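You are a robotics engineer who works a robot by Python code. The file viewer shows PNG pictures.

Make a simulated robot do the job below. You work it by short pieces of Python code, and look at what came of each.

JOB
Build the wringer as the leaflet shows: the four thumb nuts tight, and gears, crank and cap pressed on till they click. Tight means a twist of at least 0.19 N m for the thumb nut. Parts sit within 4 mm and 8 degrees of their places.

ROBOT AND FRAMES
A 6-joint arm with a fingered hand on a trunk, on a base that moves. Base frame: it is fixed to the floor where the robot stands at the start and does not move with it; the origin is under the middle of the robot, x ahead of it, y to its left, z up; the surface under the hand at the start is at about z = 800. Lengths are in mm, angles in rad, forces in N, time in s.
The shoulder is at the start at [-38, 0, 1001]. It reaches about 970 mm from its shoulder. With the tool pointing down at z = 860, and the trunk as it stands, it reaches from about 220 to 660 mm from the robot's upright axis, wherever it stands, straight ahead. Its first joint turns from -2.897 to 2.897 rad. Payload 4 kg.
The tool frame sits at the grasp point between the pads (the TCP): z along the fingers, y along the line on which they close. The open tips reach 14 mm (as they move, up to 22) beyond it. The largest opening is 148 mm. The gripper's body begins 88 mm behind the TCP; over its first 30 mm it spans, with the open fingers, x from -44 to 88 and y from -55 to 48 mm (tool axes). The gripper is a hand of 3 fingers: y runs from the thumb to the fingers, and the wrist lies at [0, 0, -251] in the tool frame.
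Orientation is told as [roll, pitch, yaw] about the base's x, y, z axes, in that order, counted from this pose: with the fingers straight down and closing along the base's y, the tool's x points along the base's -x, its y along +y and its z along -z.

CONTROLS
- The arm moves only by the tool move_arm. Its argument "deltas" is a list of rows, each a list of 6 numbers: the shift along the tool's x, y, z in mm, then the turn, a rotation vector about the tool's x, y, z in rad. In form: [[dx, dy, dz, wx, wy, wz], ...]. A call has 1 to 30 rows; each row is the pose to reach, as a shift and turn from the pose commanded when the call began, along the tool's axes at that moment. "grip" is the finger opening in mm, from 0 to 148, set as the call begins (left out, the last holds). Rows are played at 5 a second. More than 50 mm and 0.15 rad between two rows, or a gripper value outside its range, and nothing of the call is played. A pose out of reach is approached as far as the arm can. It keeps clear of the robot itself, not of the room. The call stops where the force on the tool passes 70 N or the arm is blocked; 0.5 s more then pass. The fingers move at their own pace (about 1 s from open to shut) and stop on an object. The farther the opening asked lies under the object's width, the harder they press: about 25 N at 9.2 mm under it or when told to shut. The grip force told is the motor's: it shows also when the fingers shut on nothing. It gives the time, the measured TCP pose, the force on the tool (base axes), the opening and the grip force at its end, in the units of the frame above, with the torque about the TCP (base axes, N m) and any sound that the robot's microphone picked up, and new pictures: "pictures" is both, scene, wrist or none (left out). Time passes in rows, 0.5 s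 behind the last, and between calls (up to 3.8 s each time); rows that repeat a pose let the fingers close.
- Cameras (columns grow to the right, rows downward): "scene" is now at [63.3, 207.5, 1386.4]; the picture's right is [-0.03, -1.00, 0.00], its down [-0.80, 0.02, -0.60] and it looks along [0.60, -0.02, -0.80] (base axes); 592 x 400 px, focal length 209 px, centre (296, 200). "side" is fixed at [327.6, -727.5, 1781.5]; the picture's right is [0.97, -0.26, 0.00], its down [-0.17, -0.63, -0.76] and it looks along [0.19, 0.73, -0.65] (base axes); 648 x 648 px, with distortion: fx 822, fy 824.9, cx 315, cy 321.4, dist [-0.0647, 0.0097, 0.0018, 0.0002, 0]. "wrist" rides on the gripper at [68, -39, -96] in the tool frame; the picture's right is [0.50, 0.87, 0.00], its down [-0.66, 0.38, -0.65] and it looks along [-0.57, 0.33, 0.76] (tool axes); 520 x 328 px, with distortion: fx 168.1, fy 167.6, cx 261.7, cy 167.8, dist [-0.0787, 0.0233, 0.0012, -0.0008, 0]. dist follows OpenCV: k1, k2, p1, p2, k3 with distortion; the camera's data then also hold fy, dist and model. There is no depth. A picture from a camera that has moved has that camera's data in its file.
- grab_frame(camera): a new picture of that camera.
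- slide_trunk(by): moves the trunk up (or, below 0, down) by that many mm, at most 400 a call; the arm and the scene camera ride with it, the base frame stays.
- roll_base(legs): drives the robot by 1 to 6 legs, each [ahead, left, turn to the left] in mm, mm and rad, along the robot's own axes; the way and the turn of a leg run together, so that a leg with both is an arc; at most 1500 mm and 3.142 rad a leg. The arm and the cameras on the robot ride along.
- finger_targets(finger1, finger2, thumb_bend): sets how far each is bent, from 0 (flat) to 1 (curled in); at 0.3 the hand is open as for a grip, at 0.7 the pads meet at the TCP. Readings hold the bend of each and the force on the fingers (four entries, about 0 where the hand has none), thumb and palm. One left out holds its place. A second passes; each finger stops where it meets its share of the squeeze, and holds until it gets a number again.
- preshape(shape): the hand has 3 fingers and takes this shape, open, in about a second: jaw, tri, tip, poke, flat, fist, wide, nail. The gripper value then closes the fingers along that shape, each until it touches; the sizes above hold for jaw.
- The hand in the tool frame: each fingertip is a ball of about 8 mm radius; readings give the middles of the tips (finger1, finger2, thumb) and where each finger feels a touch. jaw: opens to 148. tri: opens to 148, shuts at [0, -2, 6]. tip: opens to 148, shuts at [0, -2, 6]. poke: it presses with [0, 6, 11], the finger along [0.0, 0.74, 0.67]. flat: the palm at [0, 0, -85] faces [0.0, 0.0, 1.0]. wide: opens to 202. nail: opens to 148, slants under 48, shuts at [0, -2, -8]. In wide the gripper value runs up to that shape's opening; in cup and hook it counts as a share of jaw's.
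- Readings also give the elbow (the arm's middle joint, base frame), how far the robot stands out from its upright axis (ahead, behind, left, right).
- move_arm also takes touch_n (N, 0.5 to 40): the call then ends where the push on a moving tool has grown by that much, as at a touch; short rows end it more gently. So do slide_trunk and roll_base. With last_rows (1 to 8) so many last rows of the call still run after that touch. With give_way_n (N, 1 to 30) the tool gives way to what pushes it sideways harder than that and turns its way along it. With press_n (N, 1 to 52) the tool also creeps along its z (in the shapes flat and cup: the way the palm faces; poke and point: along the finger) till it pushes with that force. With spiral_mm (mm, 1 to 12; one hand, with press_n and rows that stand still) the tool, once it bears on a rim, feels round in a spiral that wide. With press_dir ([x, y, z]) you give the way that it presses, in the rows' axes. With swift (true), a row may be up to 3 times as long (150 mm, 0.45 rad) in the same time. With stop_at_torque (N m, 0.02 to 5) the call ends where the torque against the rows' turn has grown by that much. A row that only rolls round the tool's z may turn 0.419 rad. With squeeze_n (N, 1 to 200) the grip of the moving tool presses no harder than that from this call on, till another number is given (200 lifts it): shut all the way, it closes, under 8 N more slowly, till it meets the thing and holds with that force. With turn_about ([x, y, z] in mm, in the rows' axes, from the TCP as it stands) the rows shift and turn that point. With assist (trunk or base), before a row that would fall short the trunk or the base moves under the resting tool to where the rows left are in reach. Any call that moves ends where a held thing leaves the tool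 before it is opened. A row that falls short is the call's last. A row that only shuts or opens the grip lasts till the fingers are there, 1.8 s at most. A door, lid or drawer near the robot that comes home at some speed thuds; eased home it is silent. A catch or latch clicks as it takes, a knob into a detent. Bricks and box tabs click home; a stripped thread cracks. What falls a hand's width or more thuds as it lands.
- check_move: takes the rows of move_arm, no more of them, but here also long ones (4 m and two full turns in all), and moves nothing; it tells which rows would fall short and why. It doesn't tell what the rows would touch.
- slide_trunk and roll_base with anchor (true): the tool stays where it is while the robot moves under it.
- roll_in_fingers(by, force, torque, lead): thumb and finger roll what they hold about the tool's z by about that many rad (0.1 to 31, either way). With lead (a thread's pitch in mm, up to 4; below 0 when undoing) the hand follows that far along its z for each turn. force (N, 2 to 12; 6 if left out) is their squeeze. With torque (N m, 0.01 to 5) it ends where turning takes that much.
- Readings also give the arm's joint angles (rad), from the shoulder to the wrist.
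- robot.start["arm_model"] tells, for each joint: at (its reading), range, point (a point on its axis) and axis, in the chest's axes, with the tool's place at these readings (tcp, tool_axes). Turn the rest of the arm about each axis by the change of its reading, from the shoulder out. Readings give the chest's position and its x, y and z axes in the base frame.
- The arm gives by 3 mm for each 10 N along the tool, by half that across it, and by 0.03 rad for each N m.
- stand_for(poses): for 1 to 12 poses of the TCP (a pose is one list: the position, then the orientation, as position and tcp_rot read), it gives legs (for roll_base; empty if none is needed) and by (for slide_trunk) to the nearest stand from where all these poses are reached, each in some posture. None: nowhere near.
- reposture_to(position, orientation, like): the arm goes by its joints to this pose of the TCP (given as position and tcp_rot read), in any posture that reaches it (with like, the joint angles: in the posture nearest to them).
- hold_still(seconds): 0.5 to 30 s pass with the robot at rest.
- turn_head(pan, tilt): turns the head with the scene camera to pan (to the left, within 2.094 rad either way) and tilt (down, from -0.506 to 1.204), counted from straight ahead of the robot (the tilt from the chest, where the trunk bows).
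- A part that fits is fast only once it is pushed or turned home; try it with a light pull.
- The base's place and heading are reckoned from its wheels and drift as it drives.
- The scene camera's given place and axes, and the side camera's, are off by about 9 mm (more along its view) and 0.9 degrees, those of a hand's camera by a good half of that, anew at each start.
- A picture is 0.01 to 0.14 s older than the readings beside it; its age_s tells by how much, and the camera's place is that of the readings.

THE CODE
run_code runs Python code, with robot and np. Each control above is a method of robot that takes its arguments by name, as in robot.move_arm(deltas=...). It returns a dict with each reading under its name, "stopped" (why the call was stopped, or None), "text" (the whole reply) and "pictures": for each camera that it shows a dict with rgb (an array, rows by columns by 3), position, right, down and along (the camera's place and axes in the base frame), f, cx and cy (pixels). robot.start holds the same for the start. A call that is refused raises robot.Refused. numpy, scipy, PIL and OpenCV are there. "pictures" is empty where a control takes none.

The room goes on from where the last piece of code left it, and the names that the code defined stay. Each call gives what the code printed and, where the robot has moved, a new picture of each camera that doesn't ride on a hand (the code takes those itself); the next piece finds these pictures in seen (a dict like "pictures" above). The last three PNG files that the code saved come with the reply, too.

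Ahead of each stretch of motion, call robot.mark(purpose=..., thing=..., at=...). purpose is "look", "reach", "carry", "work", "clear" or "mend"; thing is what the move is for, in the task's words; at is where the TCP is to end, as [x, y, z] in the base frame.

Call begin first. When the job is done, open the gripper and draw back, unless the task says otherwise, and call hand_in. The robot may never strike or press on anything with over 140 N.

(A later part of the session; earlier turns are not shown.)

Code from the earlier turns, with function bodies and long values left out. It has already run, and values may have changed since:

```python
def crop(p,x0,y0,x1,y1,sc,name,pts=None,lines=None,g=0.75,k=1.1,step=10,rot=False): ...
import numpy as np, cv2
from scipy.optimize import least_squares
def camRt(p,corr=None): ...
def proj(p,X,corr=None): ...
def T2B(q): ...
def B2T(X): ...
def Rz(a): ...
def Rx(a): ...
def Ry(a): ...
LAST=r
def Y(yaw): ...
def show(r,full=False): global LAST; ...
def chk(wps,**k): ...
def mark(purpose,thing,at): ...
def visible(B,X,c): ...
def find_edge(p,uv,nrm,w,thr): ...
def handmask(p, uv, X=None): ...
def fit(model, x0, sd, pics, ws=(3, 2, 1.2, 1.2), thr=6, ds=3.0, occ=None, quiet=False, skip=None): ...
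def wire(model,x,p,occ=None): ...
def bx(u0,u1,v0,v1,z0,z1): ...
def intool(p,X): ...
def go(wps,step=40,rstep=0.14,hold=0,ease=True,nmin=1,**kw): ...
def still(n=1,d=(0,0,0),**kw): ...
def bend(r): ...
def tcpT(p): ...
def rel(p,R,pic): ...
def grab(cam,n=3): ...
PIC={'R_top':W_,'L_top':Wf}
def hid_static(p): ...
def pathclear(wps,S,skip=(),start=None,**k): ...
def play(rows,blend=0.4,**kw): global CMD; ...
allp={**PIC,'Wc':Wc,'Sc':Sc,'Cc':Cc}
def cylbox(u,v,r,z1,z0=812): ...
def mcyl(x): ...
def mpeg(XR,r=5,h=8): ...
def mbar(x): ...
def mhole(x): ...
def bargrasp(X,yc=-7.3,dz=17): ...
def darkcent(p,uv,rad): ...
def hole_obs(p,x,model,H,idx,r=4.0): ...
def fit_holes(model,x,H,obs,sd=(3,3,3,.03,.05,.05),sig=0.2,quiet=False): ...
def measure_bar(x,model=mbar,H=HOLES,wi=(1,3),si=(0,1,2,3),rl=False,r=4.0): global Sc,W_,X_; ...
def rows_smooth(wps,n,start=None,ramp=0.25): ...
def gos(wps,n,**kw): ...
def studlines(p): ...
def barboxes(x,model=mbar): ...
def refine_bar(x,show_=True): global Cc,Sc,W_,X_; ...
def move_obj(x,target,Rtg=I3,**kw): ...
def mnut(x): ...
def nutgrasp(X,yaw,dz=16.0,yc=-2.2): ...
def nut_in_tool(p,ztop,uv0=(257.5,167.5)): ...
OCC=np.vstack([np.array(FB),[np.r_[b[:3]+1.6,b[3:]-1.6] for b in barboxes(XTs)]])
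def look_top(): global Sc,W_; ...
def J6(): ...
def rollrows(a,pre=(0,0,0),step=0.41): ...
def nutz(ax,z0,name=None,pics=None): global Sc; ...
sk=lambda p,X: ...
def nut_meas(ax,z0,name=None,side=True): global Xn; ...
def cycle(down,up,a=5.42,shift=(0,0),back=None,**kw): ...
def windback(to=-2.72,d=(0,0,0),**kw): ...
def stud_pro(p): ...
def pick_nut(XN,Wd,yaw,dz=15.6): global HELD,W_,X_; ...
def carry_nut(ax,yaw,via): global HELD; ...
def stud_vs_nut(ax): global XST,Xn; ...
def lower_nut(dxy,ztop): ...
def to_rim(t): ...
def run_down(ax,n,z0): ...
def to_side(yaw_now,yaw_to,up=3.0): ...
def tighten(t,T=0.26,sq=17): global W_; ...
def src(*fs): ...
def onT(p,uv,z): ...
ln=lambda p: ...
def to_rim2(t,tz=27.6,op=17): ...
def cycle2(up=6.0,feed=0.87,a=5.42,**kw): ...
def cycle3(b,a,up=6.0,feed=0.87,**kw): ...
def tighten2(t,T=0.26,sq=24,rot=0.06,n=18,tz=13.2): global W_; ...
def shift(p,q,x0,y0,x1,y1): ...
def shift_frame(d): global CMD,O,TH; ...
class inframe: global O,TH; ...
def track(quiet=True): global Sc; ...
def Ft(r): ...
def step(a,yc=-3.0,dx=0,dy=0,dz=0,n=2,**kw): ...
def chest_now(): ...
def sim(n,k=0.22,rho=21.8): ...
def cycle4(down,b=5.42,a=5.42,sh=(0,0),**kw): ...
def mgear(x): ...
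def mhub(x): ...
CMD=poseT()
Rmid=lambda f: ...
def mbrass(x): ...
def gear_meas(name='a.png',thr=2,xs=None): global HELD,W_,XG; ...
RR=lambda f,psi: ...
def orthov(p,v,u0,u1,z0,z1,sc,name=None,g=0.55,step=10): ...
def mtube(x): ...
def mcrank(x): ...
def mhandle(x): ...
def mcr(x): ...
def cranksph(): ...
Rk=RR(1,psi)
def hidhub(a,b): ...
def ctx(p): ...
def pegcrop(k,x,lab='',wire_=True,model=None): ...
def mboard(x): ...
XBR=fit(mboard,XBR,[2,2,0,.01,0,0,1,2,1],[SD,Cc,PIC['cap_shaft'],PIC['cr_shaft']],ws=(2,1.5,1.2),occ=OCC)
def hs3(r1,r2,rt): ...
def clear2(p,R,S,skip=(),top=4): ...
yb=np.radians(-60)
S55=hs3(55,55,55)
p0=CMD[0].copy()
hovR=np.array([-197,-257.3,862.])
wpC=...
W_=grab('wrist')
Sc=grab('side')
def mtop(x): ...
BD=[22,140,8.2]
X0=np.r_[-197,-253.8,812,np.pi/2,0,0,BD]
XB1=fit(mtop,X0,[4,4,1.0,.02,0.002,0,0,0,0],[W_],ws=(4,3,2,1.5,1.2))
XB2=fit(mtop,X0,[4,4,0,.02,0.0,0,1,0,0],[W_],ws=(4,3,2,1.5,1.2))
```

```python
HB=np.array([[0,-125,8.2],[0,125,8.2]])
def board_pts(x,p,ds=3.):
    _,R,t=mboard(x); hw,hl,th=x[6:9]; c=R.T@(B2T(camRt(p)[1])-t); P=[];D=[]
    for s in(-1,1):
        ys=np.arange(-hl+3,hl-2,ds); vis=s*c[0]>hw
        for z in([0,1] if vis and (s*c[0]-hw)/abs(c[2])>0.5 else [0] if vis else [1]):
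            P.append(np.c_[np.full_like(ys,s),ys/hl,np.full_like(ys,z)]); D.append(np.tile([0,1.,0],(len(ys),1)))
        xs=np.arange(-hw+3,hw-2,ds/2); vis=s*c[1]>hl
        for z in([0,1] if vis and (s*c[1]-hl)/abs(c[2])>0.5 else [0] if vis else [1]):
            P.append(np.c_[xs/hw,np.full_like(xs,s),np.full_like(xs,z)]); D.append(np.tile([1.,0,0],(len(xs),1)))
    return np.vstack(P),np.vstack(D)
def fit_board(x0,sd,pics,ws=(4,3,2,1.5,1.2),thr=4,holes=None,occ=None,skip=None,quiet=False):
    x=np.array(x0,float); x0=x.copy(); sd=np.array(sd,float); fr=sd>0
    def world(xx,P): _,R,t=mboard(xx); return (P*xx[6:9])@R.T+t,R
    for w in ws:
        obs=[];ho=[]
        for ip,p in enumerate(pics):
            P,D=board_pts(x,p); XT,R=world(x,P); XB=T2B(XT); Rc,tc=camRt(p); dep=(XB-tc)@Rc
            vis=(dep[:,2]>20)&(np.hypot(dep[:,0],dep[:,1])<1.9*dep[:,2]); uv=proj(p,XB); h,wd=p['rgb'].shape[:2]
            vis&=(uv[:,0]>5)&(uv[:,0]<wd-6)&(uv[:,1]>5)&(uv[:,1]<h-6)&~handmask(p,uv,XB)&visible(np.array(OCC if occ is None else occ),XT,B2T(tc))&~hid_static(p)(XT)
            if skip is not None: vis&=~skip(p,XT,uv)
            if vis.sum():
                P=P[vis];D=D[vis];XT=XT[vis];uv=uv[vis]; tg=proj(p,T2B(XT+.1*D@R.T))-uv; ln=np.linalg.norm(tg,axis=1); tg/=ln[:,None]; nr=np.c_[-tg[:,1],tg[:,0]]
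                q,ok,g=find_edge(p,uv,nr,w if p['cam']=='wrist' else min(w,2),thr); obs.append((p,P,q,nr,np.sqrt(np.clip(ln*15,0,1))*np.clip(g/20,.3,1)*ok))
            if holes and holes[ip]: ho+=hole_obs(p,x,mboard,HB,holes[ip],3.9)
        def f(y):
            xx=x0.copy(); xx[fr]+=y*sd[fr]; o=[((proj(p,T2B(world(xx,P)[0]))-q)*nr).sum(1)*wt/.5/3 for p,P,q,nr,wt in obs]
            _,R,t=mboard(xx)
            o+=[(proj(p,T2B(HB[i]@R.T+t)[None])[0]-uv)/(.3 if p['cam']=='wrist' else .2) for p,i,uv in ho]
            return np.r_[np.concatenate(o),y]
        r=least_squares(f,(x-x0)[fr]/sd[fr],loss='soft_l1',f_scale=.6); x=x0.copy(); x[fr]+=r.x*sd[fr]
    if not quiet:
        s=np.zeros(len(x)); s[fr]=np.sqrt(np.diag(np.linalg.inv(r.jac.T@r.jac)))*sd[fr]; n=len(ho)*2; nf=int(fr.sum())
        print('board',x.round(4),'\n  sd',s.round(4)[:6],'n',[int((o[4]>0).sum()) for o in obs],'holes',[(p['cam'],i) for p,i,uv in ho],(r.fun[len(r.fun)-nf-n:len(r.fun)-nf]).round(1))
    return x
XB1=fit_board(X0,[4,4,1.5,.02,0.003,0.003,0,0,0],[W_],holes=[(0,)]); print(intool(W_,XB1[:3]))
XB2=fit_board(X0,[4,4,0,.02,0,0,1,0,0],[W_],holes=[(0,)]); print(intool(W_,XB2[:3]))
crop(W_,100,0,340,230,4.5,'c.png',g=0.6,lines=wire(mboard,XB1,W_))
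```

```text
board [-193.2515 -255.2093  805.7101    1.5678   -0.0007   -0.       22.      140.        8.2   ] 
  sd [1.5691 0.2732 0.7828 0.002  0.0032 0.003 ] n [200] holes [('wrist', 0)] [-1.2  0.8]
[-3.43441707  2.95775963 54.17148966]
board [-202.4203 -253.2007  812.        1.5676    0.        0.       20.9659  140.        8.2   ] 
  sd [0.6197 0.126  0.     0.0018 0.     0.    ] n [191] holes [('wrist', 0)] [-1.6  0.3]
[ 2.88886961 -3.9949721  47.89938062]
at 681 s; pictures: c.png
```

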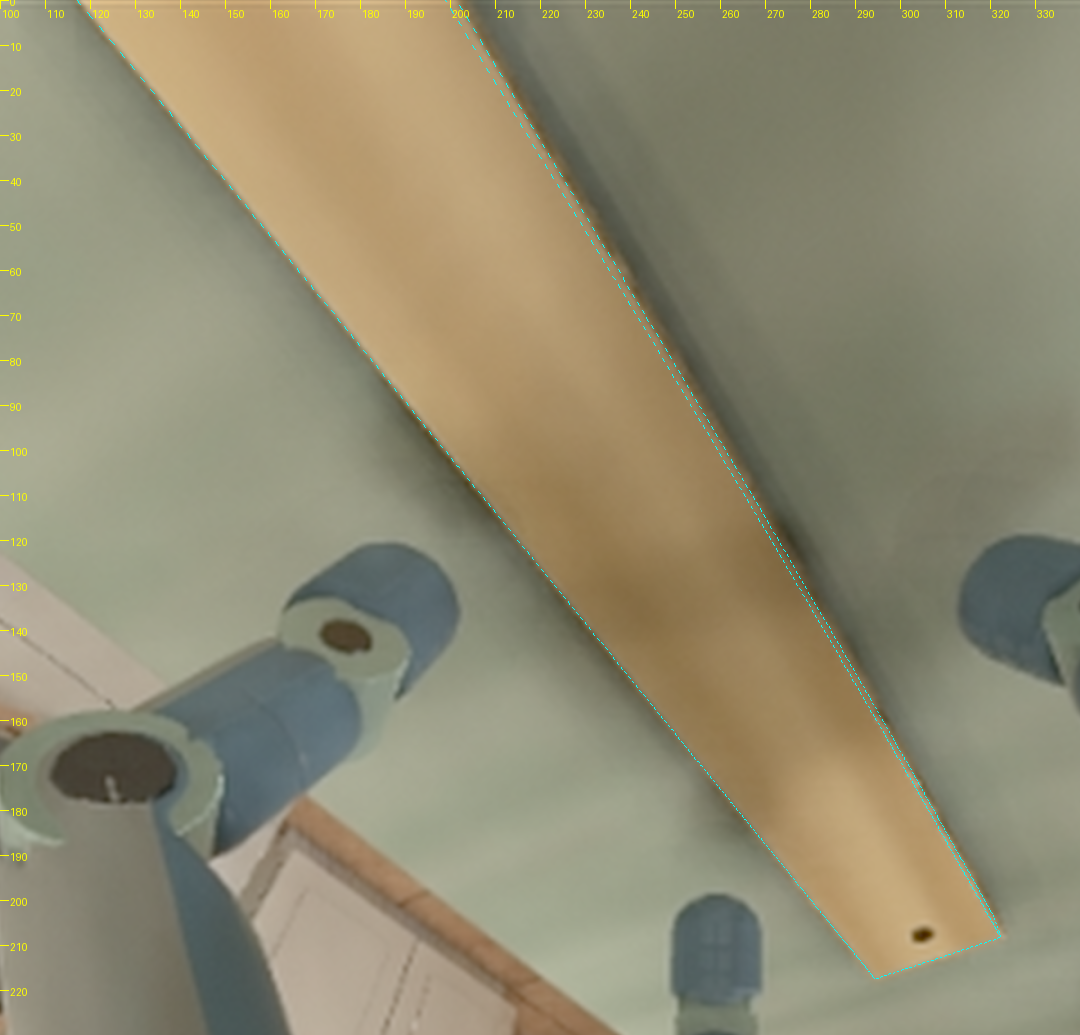

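```python
def board_pts(x,p,ds=3.):
    _,R,t=mboard(x); hw,hl,th=x[6:9]; c=R.T@(B2T(camRt(p)[1])-t); P=[];D=[]
    for s in(-1,1):
        ys=np.arange(-hl+3,hl-2,ds)
        for z in([0,1] if (s*c[0]-hw)/abs(c[2])>0.5 else [1]):
            P.append(np.c_[np.full_like(ys,s),ys/hl,np.full_like(ys,z)]); D.append(np.tile([0,1.,0],(len(ys),1)))
        xs=np.arange(-hw+3,hw-2,ds/2)
        for z in([0,1] if (s*c[1]-hl)/abs(c[2])>0.5 else [1]):
            P.append(np.c_[xs/hw,np.full_like(xs,s),np.full_like(xs,z)]); D.append(np.tile([1.,0,0],(len(xs),1)))
    return np.vstack(P),np.vstack(D)
r=show(robot.finger_targets(finger1=bend(34)))
W_=grab('wrist'); print(tcpT(W_)[0])
XB1=fit_board(X0,[1,4,3,.02,0.003,0.003,0,0,0],[W_],holes=[(0,)]); print(intool(W_,XB1[:3]))
XB2=fit_board(X0,[1,4,3,.02,0.003,0.003,.5,0,0],[W_],holes=[(0,)]); print(intool(W_,XB2[:3]))
crop(W_,100,0,340,230,4.5,'c.png',g=0.6,lines=wire(mboard,XB1,W_))
```

```text
t 681.6 T [-197.3 -255.2  862. ] rpy [ 0.001  0.    -1.049] F [ 0.7 -0.1 -0.1] M [0.   0.03 0.05] open 64.8 gf 0.0 stop None
   tips [[31.8, 18.1, 6.1], [-47.3, 27.4, 5.6], [0.2, -54.5, 5.7]] bend [0.54, 0.45, 0.45] ff [0.0, 0.0, 0.0, 0.0, 0.0, 0.0] q [ 0.3   0.06  2.21  0.09  0.69 -0.89]
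    mean force [0.22, 0.08, 0.03]
    stops so far 1
[-197.68588531 -254.73033061  860.81146901]
board [-198.1179 -253.9614  810.8102    1.5683    0.0009    0.0003   22.      140.        8.2   ] 
  sd [1.3458 0.2671 0.7287 0.0019 0.0033 0.003 ] n [182] holes [('wrist', 0)] [0.2 0.4]
[ 0.8386691   0.16137408 50.00172963]
board [-197.2081 -254.2104  810.0318    1.5687    0.0001    0.       22.1761  140.        8.2   ] 
  sd [1.0581 0.3023 0.8699 0.0018 0.0029 0.003 ] n [185] holes [('wrist', 0)] [0.2 0.3]
[ 0.16936127  0.8290606  50.77749296]
at 682 s; pictures: scene, side, c.png
```

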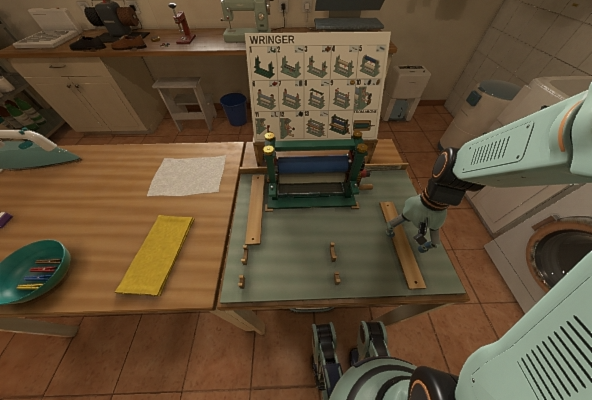

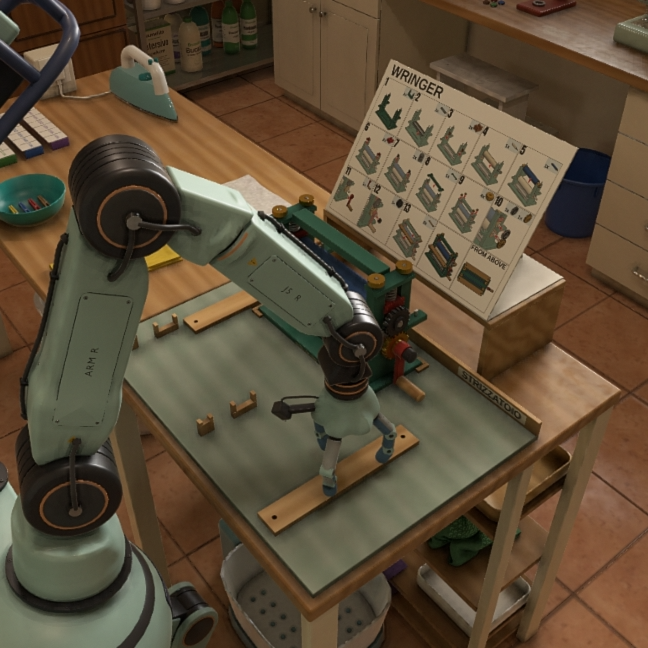

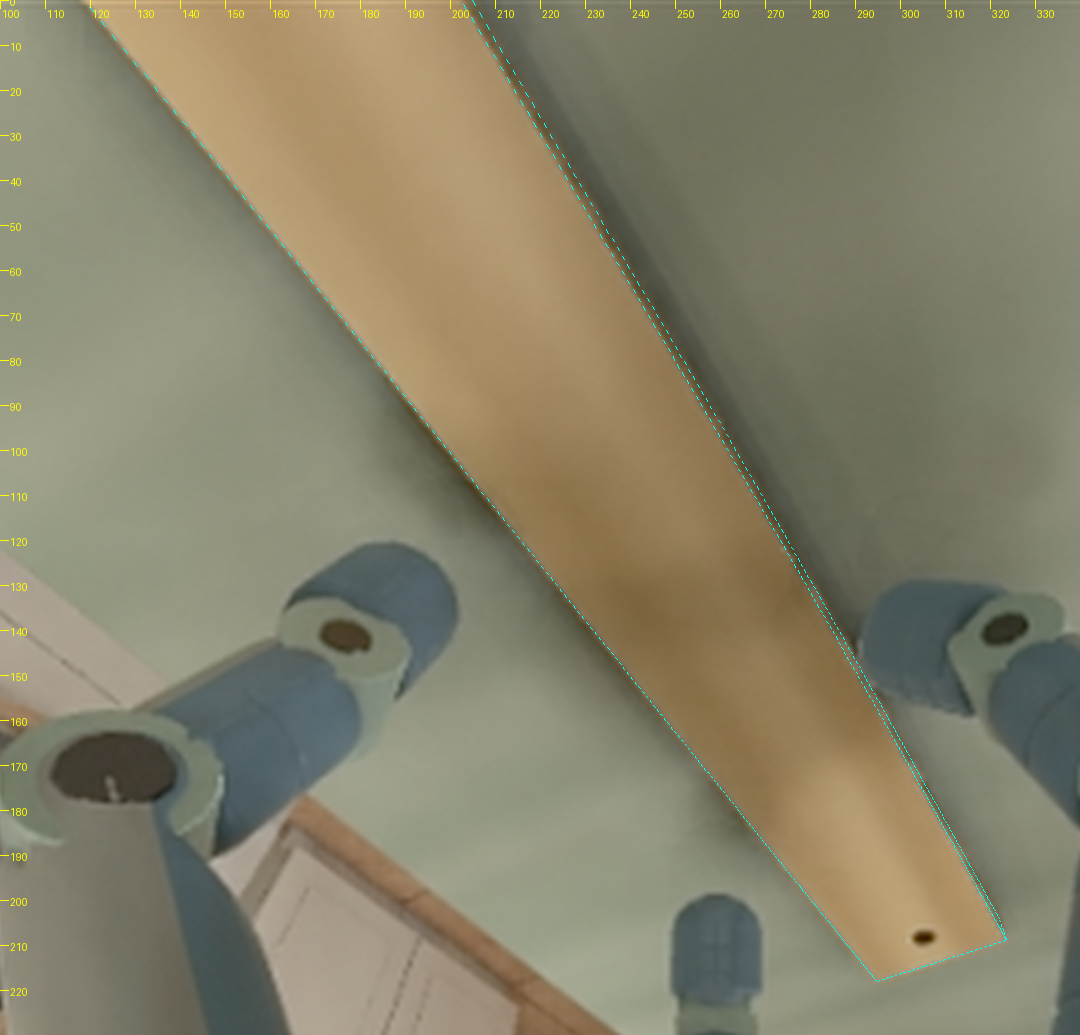

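```python
def bgrasp(X,off=4.0,along=0,dz=14.0,tilt=0.015):
    Rb=Rz(X[3]); R=Rb@Ry(-tilt)@Y(np.radians(-150))
    return X[:3]+Rb@[-off,along,dz],R
pg,Rg=bgrasp(XB1); print(pg,Rg.round(3))
mark('reach','board',pg)
r=go([rel(pg+[0,0,13],Rg,W_)],step=14,ease=False,hold=1)
W_=grab('wrist'); print(tcpT(W_)[0])
XB1=fit_board(XB1,[1,3,2,.02,0.003,0.003,0,0,0],[W_],holes=[(0,)])
def brep(X,pic):
    _,Rb,t=mboard(X); p,Rt=tcpT(pic); T=np.array(LAST['fingertips'])@Rt.T+p; print('tips in board frame',((T-t)@Rb).round(1).tolist(),'tcp',((p-t)@Rb).round(1))
brep(XB1,W_)
crop(W_,100,0,380,260,4,'c.png',g=0.6,lines=wire(mboard,XB1,W_))
```

```text
[-198.12773132 -257.96143481  824.8102234 ] [[-0.498  0.867  0.   ]
 [ 0.867  0.498  0.015]
 [ 0.013  0.007 -1.   ]]
t 682.6 T [-198.9 -259.1  839. ] rpy [ 0.007  0.013 -1.052] F [-0.8 -0.9  0.1] M [-0.01  0.03  0.  ] open 64.2 gf 0.1 stop None
   tips [[31.0, 18.1, 6.0], [-47.3, 27.4, 5.6], [0.2, -54.5, 5.7]] bend [0.55, 0.45, 0.45] ff [0.1, 0.0, 0.0, 0.0, 0.0, 0.0] q [ 0.32  0.11  2.22  0.13  0.63 -0.94]
    joints allow a turn about the tool's z of [3.84, -2.094]
    stops so far 1
[-198.71259182 -257.11747119  837.98915862]
board [-198.1342 -253.2159  811.0781    1.566     0.0004    0.0003   22.      140.        8.2   ] 
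  sd [0.8146 0.1889 0.4407 0.0017 0.0026 0.003 ] n [181] holes [('wrist', 0)] [0.3 0.1]
tips in board frame [[32.1, 0.4, 21.4], [-31.1, -46.8, 20.9], [-30.8, 47.9, 20.8]] tcp [-3.9  0.6 26.9]
at 683 s; pictures: scene, side, c.png
```

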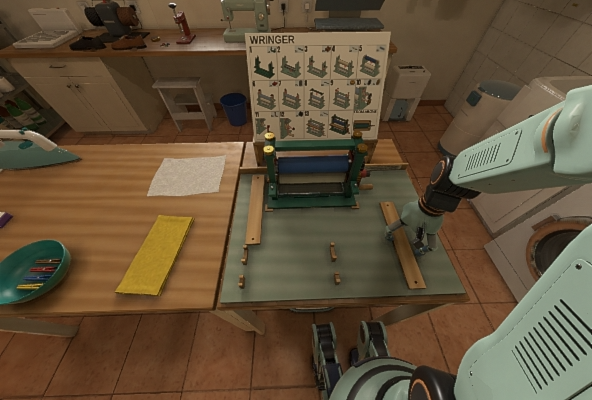

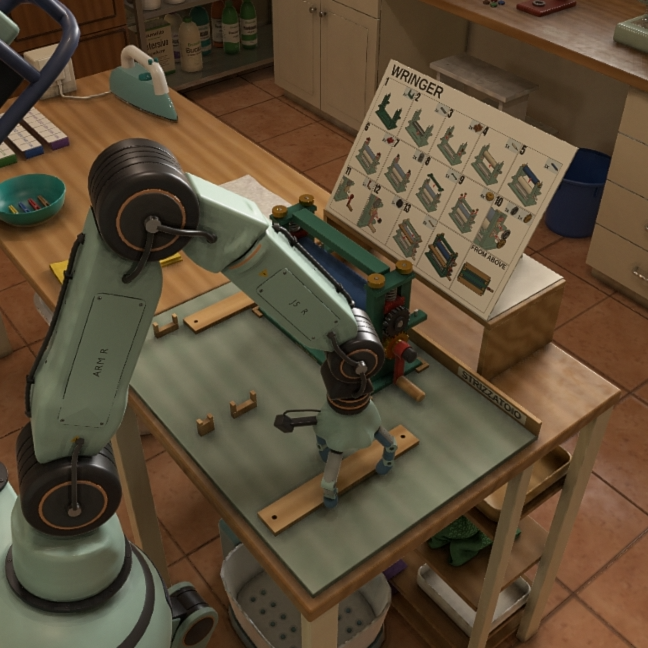

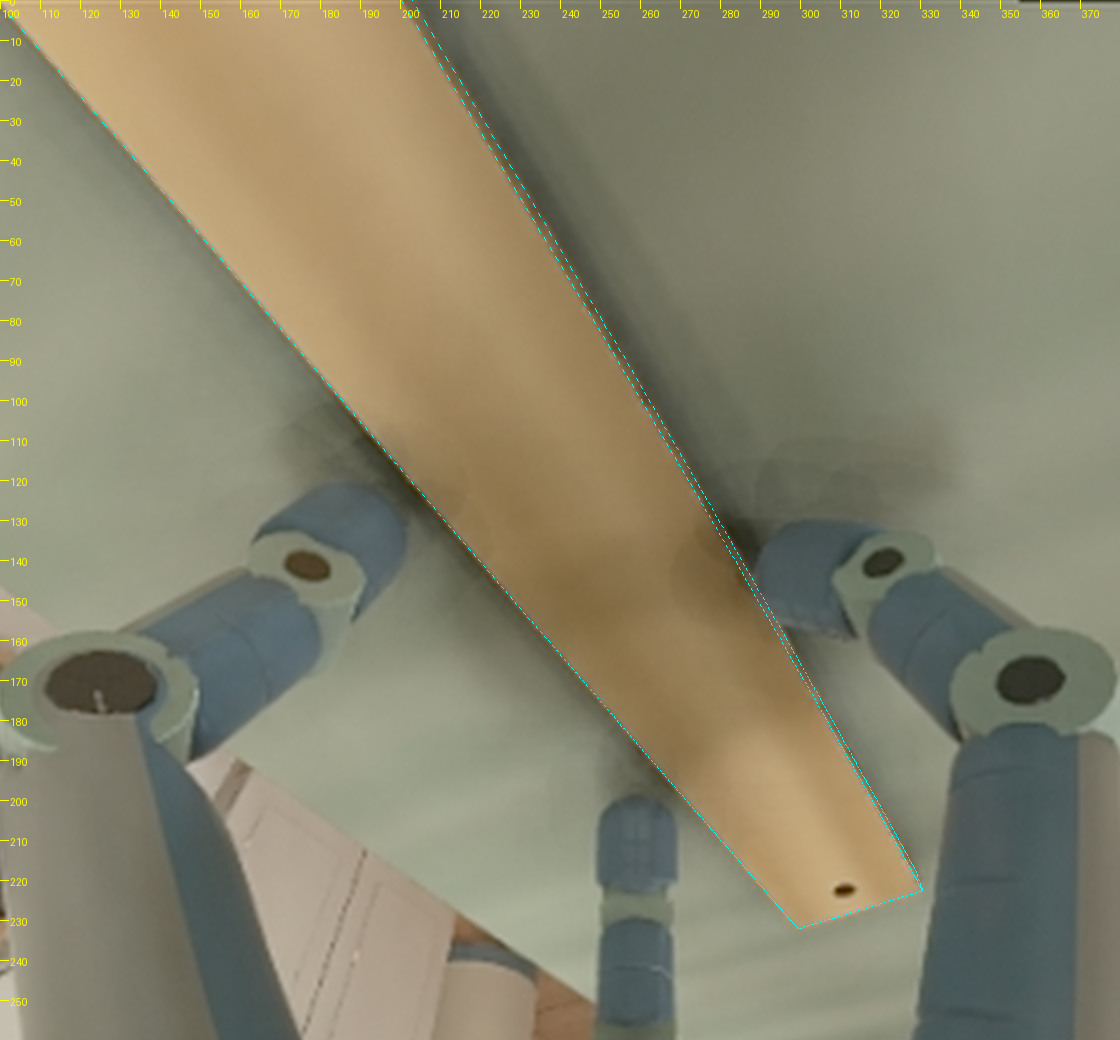

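```python
R=CMD[1]
r=play([np.r_[R.T@np.array([0,-0.2,-d]),0,0,0] for d in (4,8,11,12.5,13.5,14.5,15.5)],touch_n=3)
W_=grab('wrist'); XB1=fit_board(XB1,[1,3,1,.02,0.003,0.003,0,0,0],[W_],holes=[(0,)]); brep(XB1,W_)
crop(W_,140,90,340,260,5.5,'c.png',g=0.6,lines=wire(mboard,XB1,W_))
```

```text
t 684.1 T [-196.3 -259.   826.8] rpy [ 0.007  0.013 -1.052] F [-0.1  0.1  0.5] M [-0.01 -0.05  0.03] open 64.2 gf 0.0 stop stopped in row 5: the force on the tool changed by as much as was asked; the commanded pose now lies on the row's line, as far along as the tool got
   tips [[31.0, 18.1, 6.0], [-48.5, 28.0, 5.4], [0.2, -54.5, 5.7]] bend [0.55, 0.44, 0.45] ff [0.0, 0.5, 0.0, 0.1, 0.1, 0.1] q [ 0.32  0.14  2.23  0.13  0.6  -0.94]
    touch [None, [-51.7, 25.5, 14.9], None]
    joints allow a turn about the tool's z of [3.84, -1.92]
    stops so far 1
    stopped in row 5 the force on the tool changed by as much as was asked; the commanded pose now lies on the row's line, as far along as the tool got
board [-197.8771 -252.9496  811.8592    1.5664   -0.0008    0.0003   22.      140.        8.2   ] 
  sd [0.9102 0.1818 0.4046 0.0018 0.0029 0.003 ] n [174] holes [('wrist', 0)] [ 0.1 -0.1]
tips in board frame [[31.6, -1.0, 10.7], [-32.3, -49.3, 10.3], [-31.3, 46.5, 10.1]] tcp [-4.4 -0.8 16.2]
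at 684 s; pictures: scene, side, c.png
```

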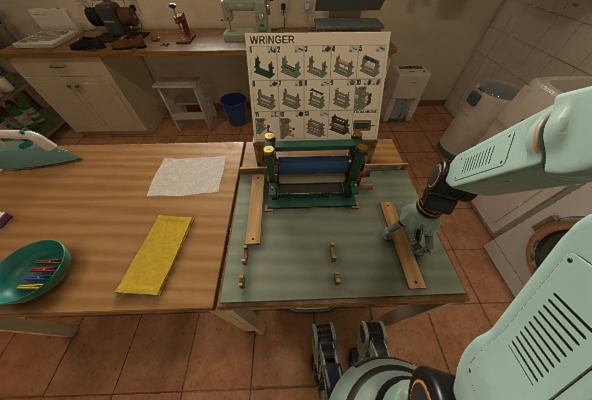

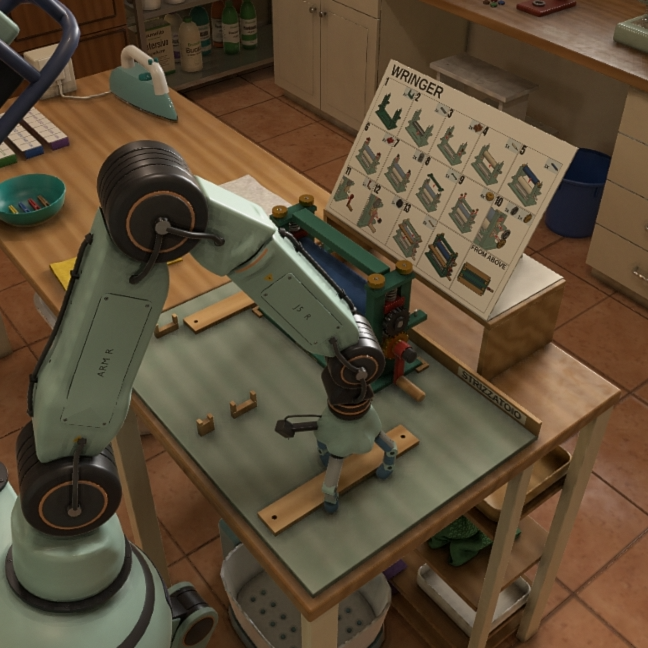

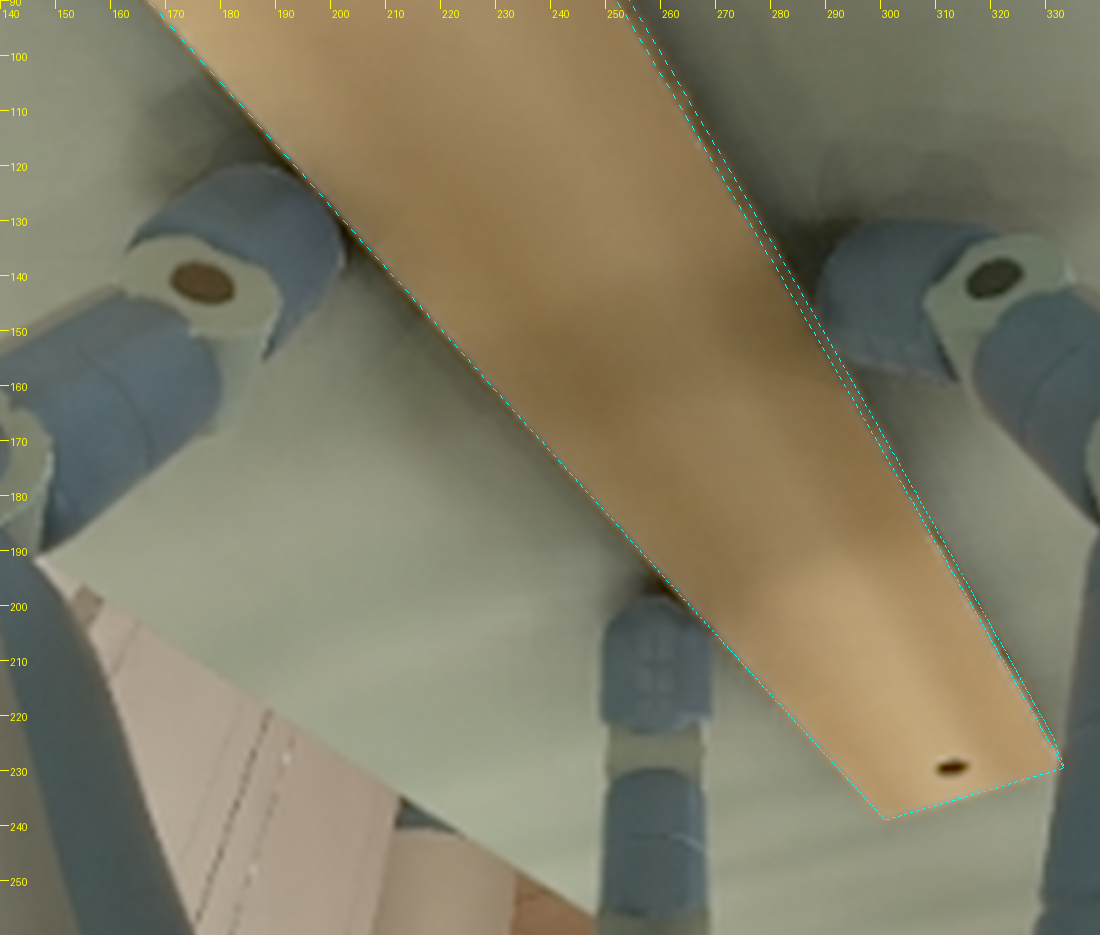

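```python
R=CMD[1]
r=play([np.r_[R.T@np.array([0,0.6,-d]),0,0,0] for d in (1.8,3.2,3.2)])
W_=grab('wrist'); XB1=fit_board(XB1,[1,3,1,.02,0.003,0.003,0,0,0],[W_],holes=[(0,)]); brep(XB1,W_)
```

```text
t 685.1 T [-197.  -259.1  826.8] rpy [ 0.011  0.008 -1.052] F [-1.1  1.   6.7] M [-0.02 -0.15  0.04] open 63.9 gf 3.8 stop None
   tips [[31.0, 18.1, 6.0], [-47.9, 27.9, 5.3], [0.2, -54.5, 5.7]] bend [0.55, 0.44, 0.45] ff [3.1, 4.1, 0.0, 0.0, 0.1, 0.0] q [ 0.32  0.13  2.23  0.14  0.59 -0.95]
    touch [[31.5, 16.3, 15.0], [-51.4, 24.7, 14.1], None]
    joints allow a turn about the tool's z of [3.84, -1.92]
    stops so far 1
board [-198.3248 -252.6899  810.2126    1.5654   -0.0006    0.0003   22.      140.        8.2   ] 
  sd [1.0016 0.1892 0.4166 0.0018 0.0025 0.003 ] n [177] holes [('wrist', 0)] [0.4 0.1]
tips in board frame [[31.8, -0.3, 9.9], [-31.5, -48.3, 10.0], [-31.2, 47.1, 9.0]] tcp [-4.1 -0.1 15.4]
at 685 s; pictures: scene, side
```

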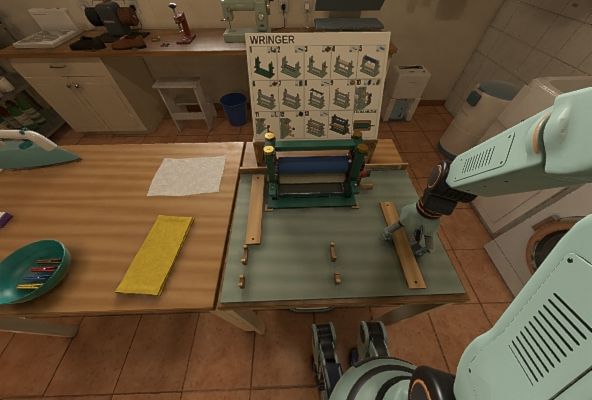

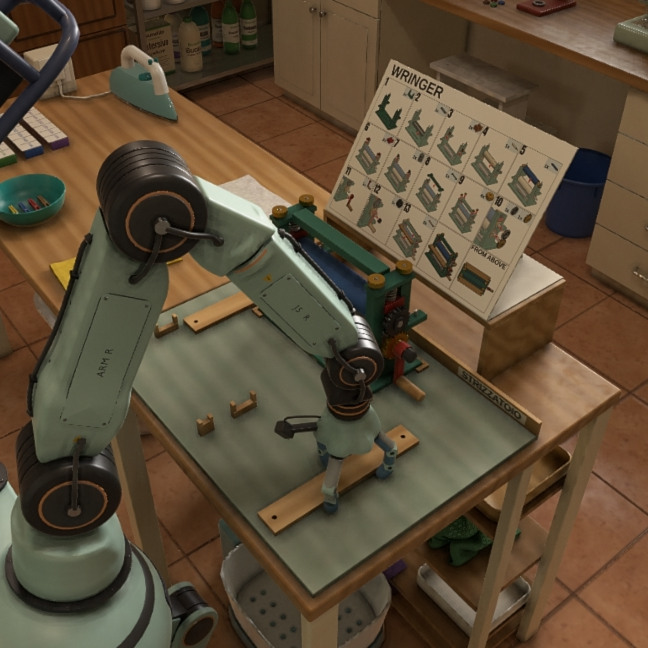

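```python
r=go([(CMD[0]+[0,0,0.6],Rx(0.014)@Ry(-0.010)@CMD[1])],ease=False)
r=show(robot.finger_targets(finger1=bend(20)))
W_=grab('wrist'); XB1=fit_board(XB1,[1,3,1,.02,0.003,0.02,0,0,0],[W_],holes=[(0,)]); brep(XB1,W_)
crop(W_,140,90,340,260,5.5,'c.png',g=0.6,lines=wire(mboard,XB1,W_))
```

```text
t 685.6 T [-197.  -259.   827.1] rpy [ 0.029  0.015 -1.047] F [-0.1  0.1  7.3] M [-0.21  0.23 -0.04] open 64.7 gf 3.8 stop None
   tips [[29.6, 19.2, 5.8], [-48.3, 27.1, 7.2], [0.2, -54.5, 5.7]] bend [0.56, 0.44, 0.45] ff [0.1, 1.2, 0.1, 0.0, 5.3, 0.0] q [ 0.33  0.13  2.23  0.17  0.59 -0.99]
    touch [None, [-51.7, 23.4, 14.7], [-4.0, -60.5, 13.1]]
    joints allow a turn about the tool's z of [4.014, -1.92]
    stops so far 1
t 686.6 T [-196.  -257.1  826.9] rpy [ 0.032  0.024 -1.046] F [-0.2  2.9  8.2] M [0.2  0.08 0.01] open 62.0 gf 4.5 stop None
   tips [[28.1, 17.1, 8.2], [-48.3, 27.1, 7.2], [0.2, -54.5, 5.7]] bend [0.56, 0.45, 0.45] ff [7.2, 0.0, 0.0, 0.1, 1.2, 0.0] q [ 0.34  0.13  2.23  0.19  0.6  -1.01]
    mean force [-0.49, 1.19, 7.61]
    touch [[29.4, 13.6, 16.2], None, [-5.1, -60.3, 13.2]]
    stops so far 1
board [-198.4135 -253.2618  810.1818    1.5653   -0.0008    0.0019   22.      140.        8.2   ] 
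  sd [0.8517 0.2353 0.4722 0.0016 0.0025 0.014 ] n [175] holes [('wrist', 0)] [0.1 0.1]
tips in board frame [[30.2, -1.5, 9.6], [-30.8, -48.5, 8.7], [-29.9, 46.4, 9.0]] tcp [-3.  -0.7 16.5]
at 687 s; pictures: scene, side, c.png
```

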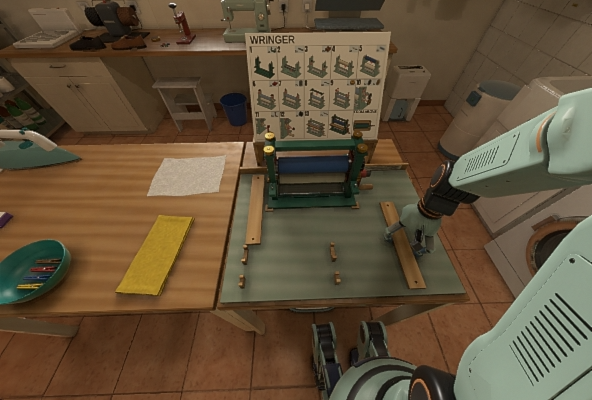

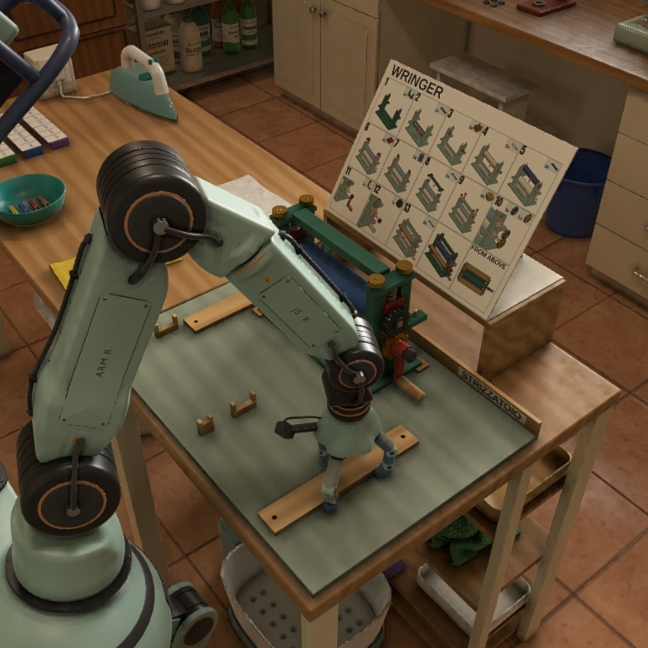

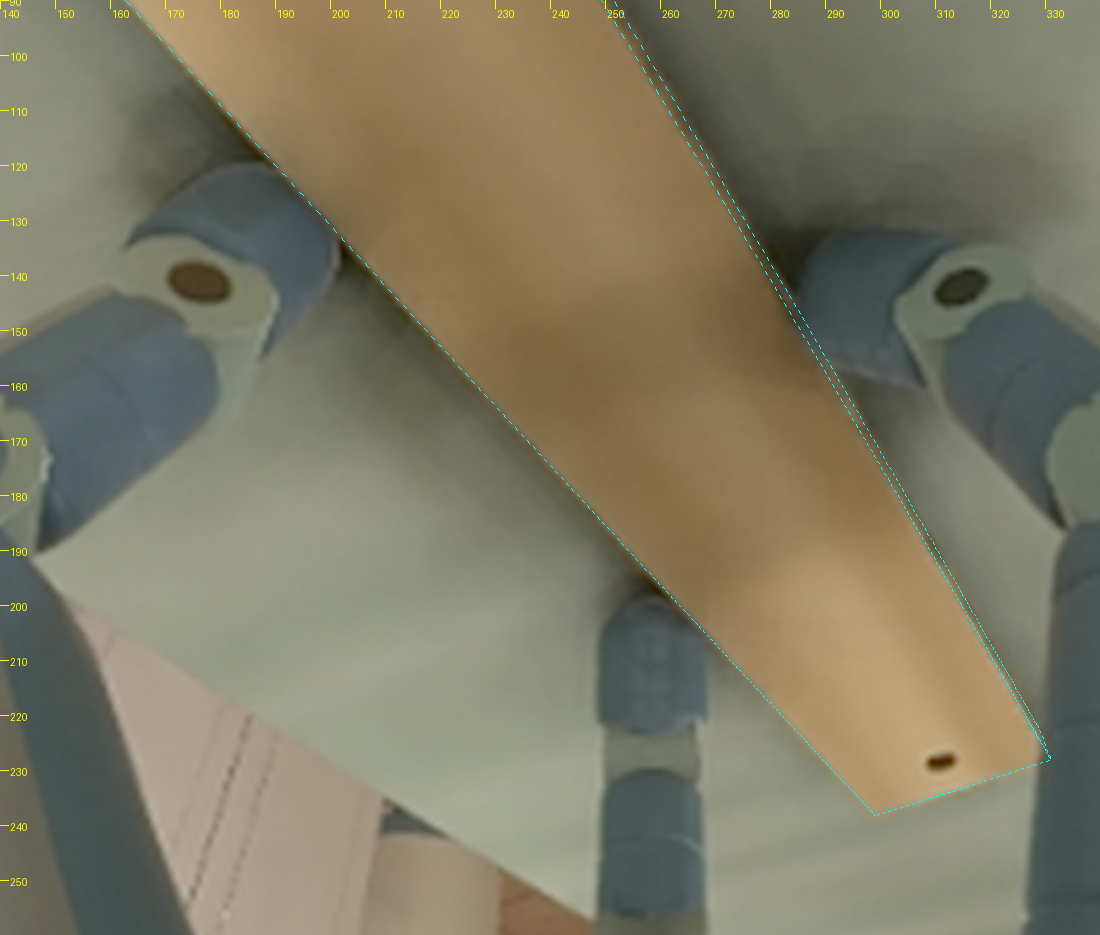

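```python
r=go([(CMD[0]+[0,-0.6,2.7],Rx(0.04)@Ry(0.004)@CMD[1])],ease=False,nmin=2,hold=2)
W_=grab('wrist'); XB1=fit_board(XB1,[1,3,1,.02,0.003,0.02,0,0,0],[W_],holes=[(0,)]); brep(XB1,W_)
crop(W_,140,90,340,260,5.5,'c.png',g=0.6,lines=wire(mboard,XB1,W_))
```

```text
t 687.7 T [-197.1 -258.8  828.6] rpy [ 0.046  0.054 -1.047] F [0.5 2.8 4.1] M [-0.11  0.06 -0.05] open 59.8 gf 4.5 stop None
   tips [[24.8, 14.7, 8.5], [-48.3, 27.1, 7.2], [0.2, -54.5, 5.7]] bend [0.58, 0.44, 0.45] ff [2.3, 2.6, 0.0, 0.0, 3.8, 0.0] q [ 0.36  0.14  2.22  0.24  0.62 -1.07]
    mean force [-0.97, 1.59, 3.0]
    touch [[20.3, 12.6, 8.7], [-48.2, 27.2, 10.8], [-2.0, -57.4, 10.5]]
    joints allow a turn about the tool's z of [4.014, -1.92]
    stops so far 1
board [-198.7514 -256.7319  813.6133    1.5579    0.0092    0.0198   22.      140.        8.2   ] 
  sd [1.1579 0.3962 0.8137 0.0024 0.0057 0.0272] n [166] holes [('wrist', 0)] [0.3 0.3]
tips in board frame [[27.6, 0.0, 10.1], [-29.0, -47.8, 7.3], [-28.8, 47.1, 7.0]] tcp [-1.9  0.2 16. ]
at 688 s; pictures: scene, side, c.png
```

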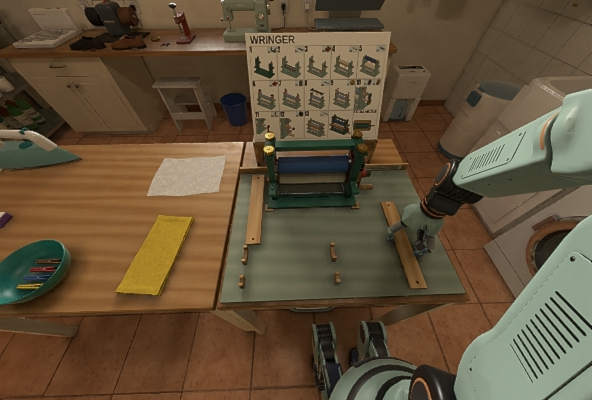

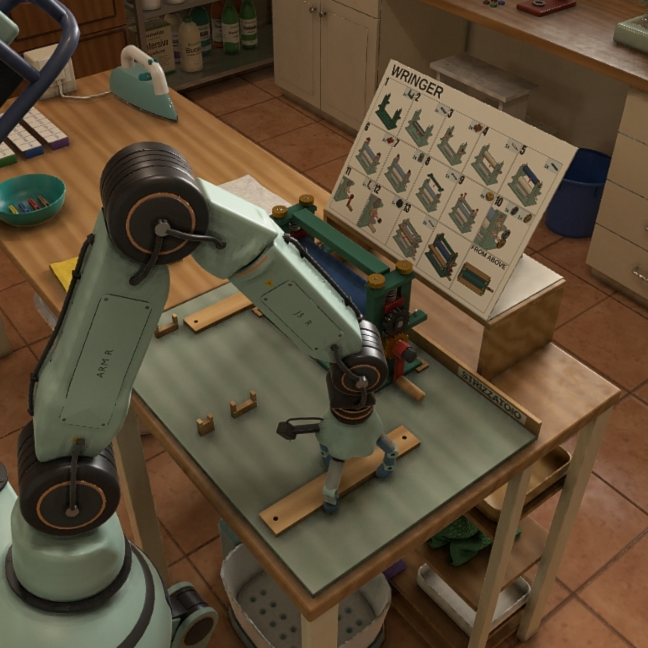

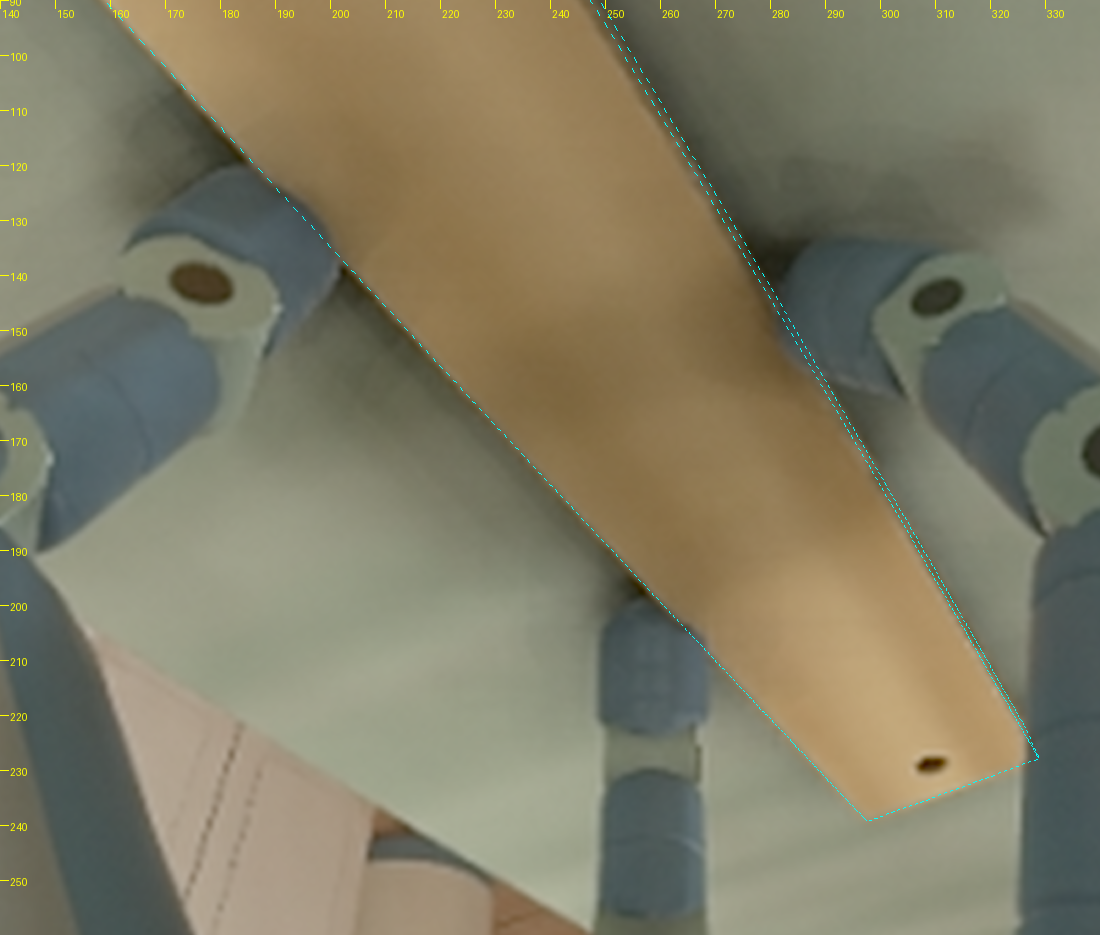

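```python
r=still(1,d=(0,-0.8,0.5),squeeze_n=22)
r=show(robot.finger_targets(finger1=bend(19)))
W_=grab('wrist'); XB1=fit_board(XB1+[0,0,-2,0,-.009,-.02,0,0,0],[1,3,1,.02,0.003,0.02,0,0,0],[W_],holes=[(0,)],ws=(6,4,3,2,1.5,1.2)); brep(XB1,W_)
crop(W_,140,90,340,260,5.5,'c.png',g=0.6,lines=wire(mboard,XB1,W_))
```

```text
t 688.4 T [-196.8 -260.   827.8] rpy [ 0.046  0.054 -1.047] F [-0.7  0.5  1.3] M [-0.04  0.04 -0.06] open 59.2 gf 3.1 stop None
   tips [[24.8, 14.7, 8.5], [-48.7, 26.7, 5.5], [0.2, -54.5, 5.7]] bend [0.58, 0.44, 0.45] ff [2.6, 1.5, 0.0, 0.0, 2.6, 0.0] q [ 0.36  0.14  2.22  0.24  0.62 -1.08]
    touch [[18.5, 11.1, 8.1], [-44.8, 29.9, 7.5], [1.1, -56.2, 10.9]]
    joints allow a turn about the tool's z of [4.014, -1.92]
    stops so far 1
t 689.3 T [-196.7 -260.1  827.8] rpy [ 0.046  0.054 -1.045] F [0.3 0.5 0.5] M [-0.05  0.01  0.01] open 58.6 gf 6.7 stop None
   tips [[23.0, 14.2, 7.7], [-50.4, 26.8, 5.8], [0.7, -56.0, 6.5]] bend [0.59, 0.44, 0.45] ff [6.0, 2.6, 0.0, 0.0, 4.2, 0.0] q [ 0.36  0.14  2.22  0.24  0.62 -1.08]
    mean force [0.14, 0.69, 0.58]
    touch [[18.0, 11.7, 7.6], [-43.9, 28.2, 6.3], [2.6, -54.5, 7.8]]
    stops so far 1
board [-198.7823 -259.9264  811.2051    1.5465   -0.0005   -0.0085   22.      140.        8.2   ] 
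  sd [0.8738 0.2659 0.5234 0.0017 0.0027 0.0158] n [168] holes [('wrist', 0)] [0.1 0.1]
tips in board frame [[28.9, -1.3, 11.0], [-27.2, -50.3, 9.9], [-26.7, 47.0, 8.2]] tcp [ 1.4 -1.1 17. ]
at 689 s; pictures: scene, side, c.png
```

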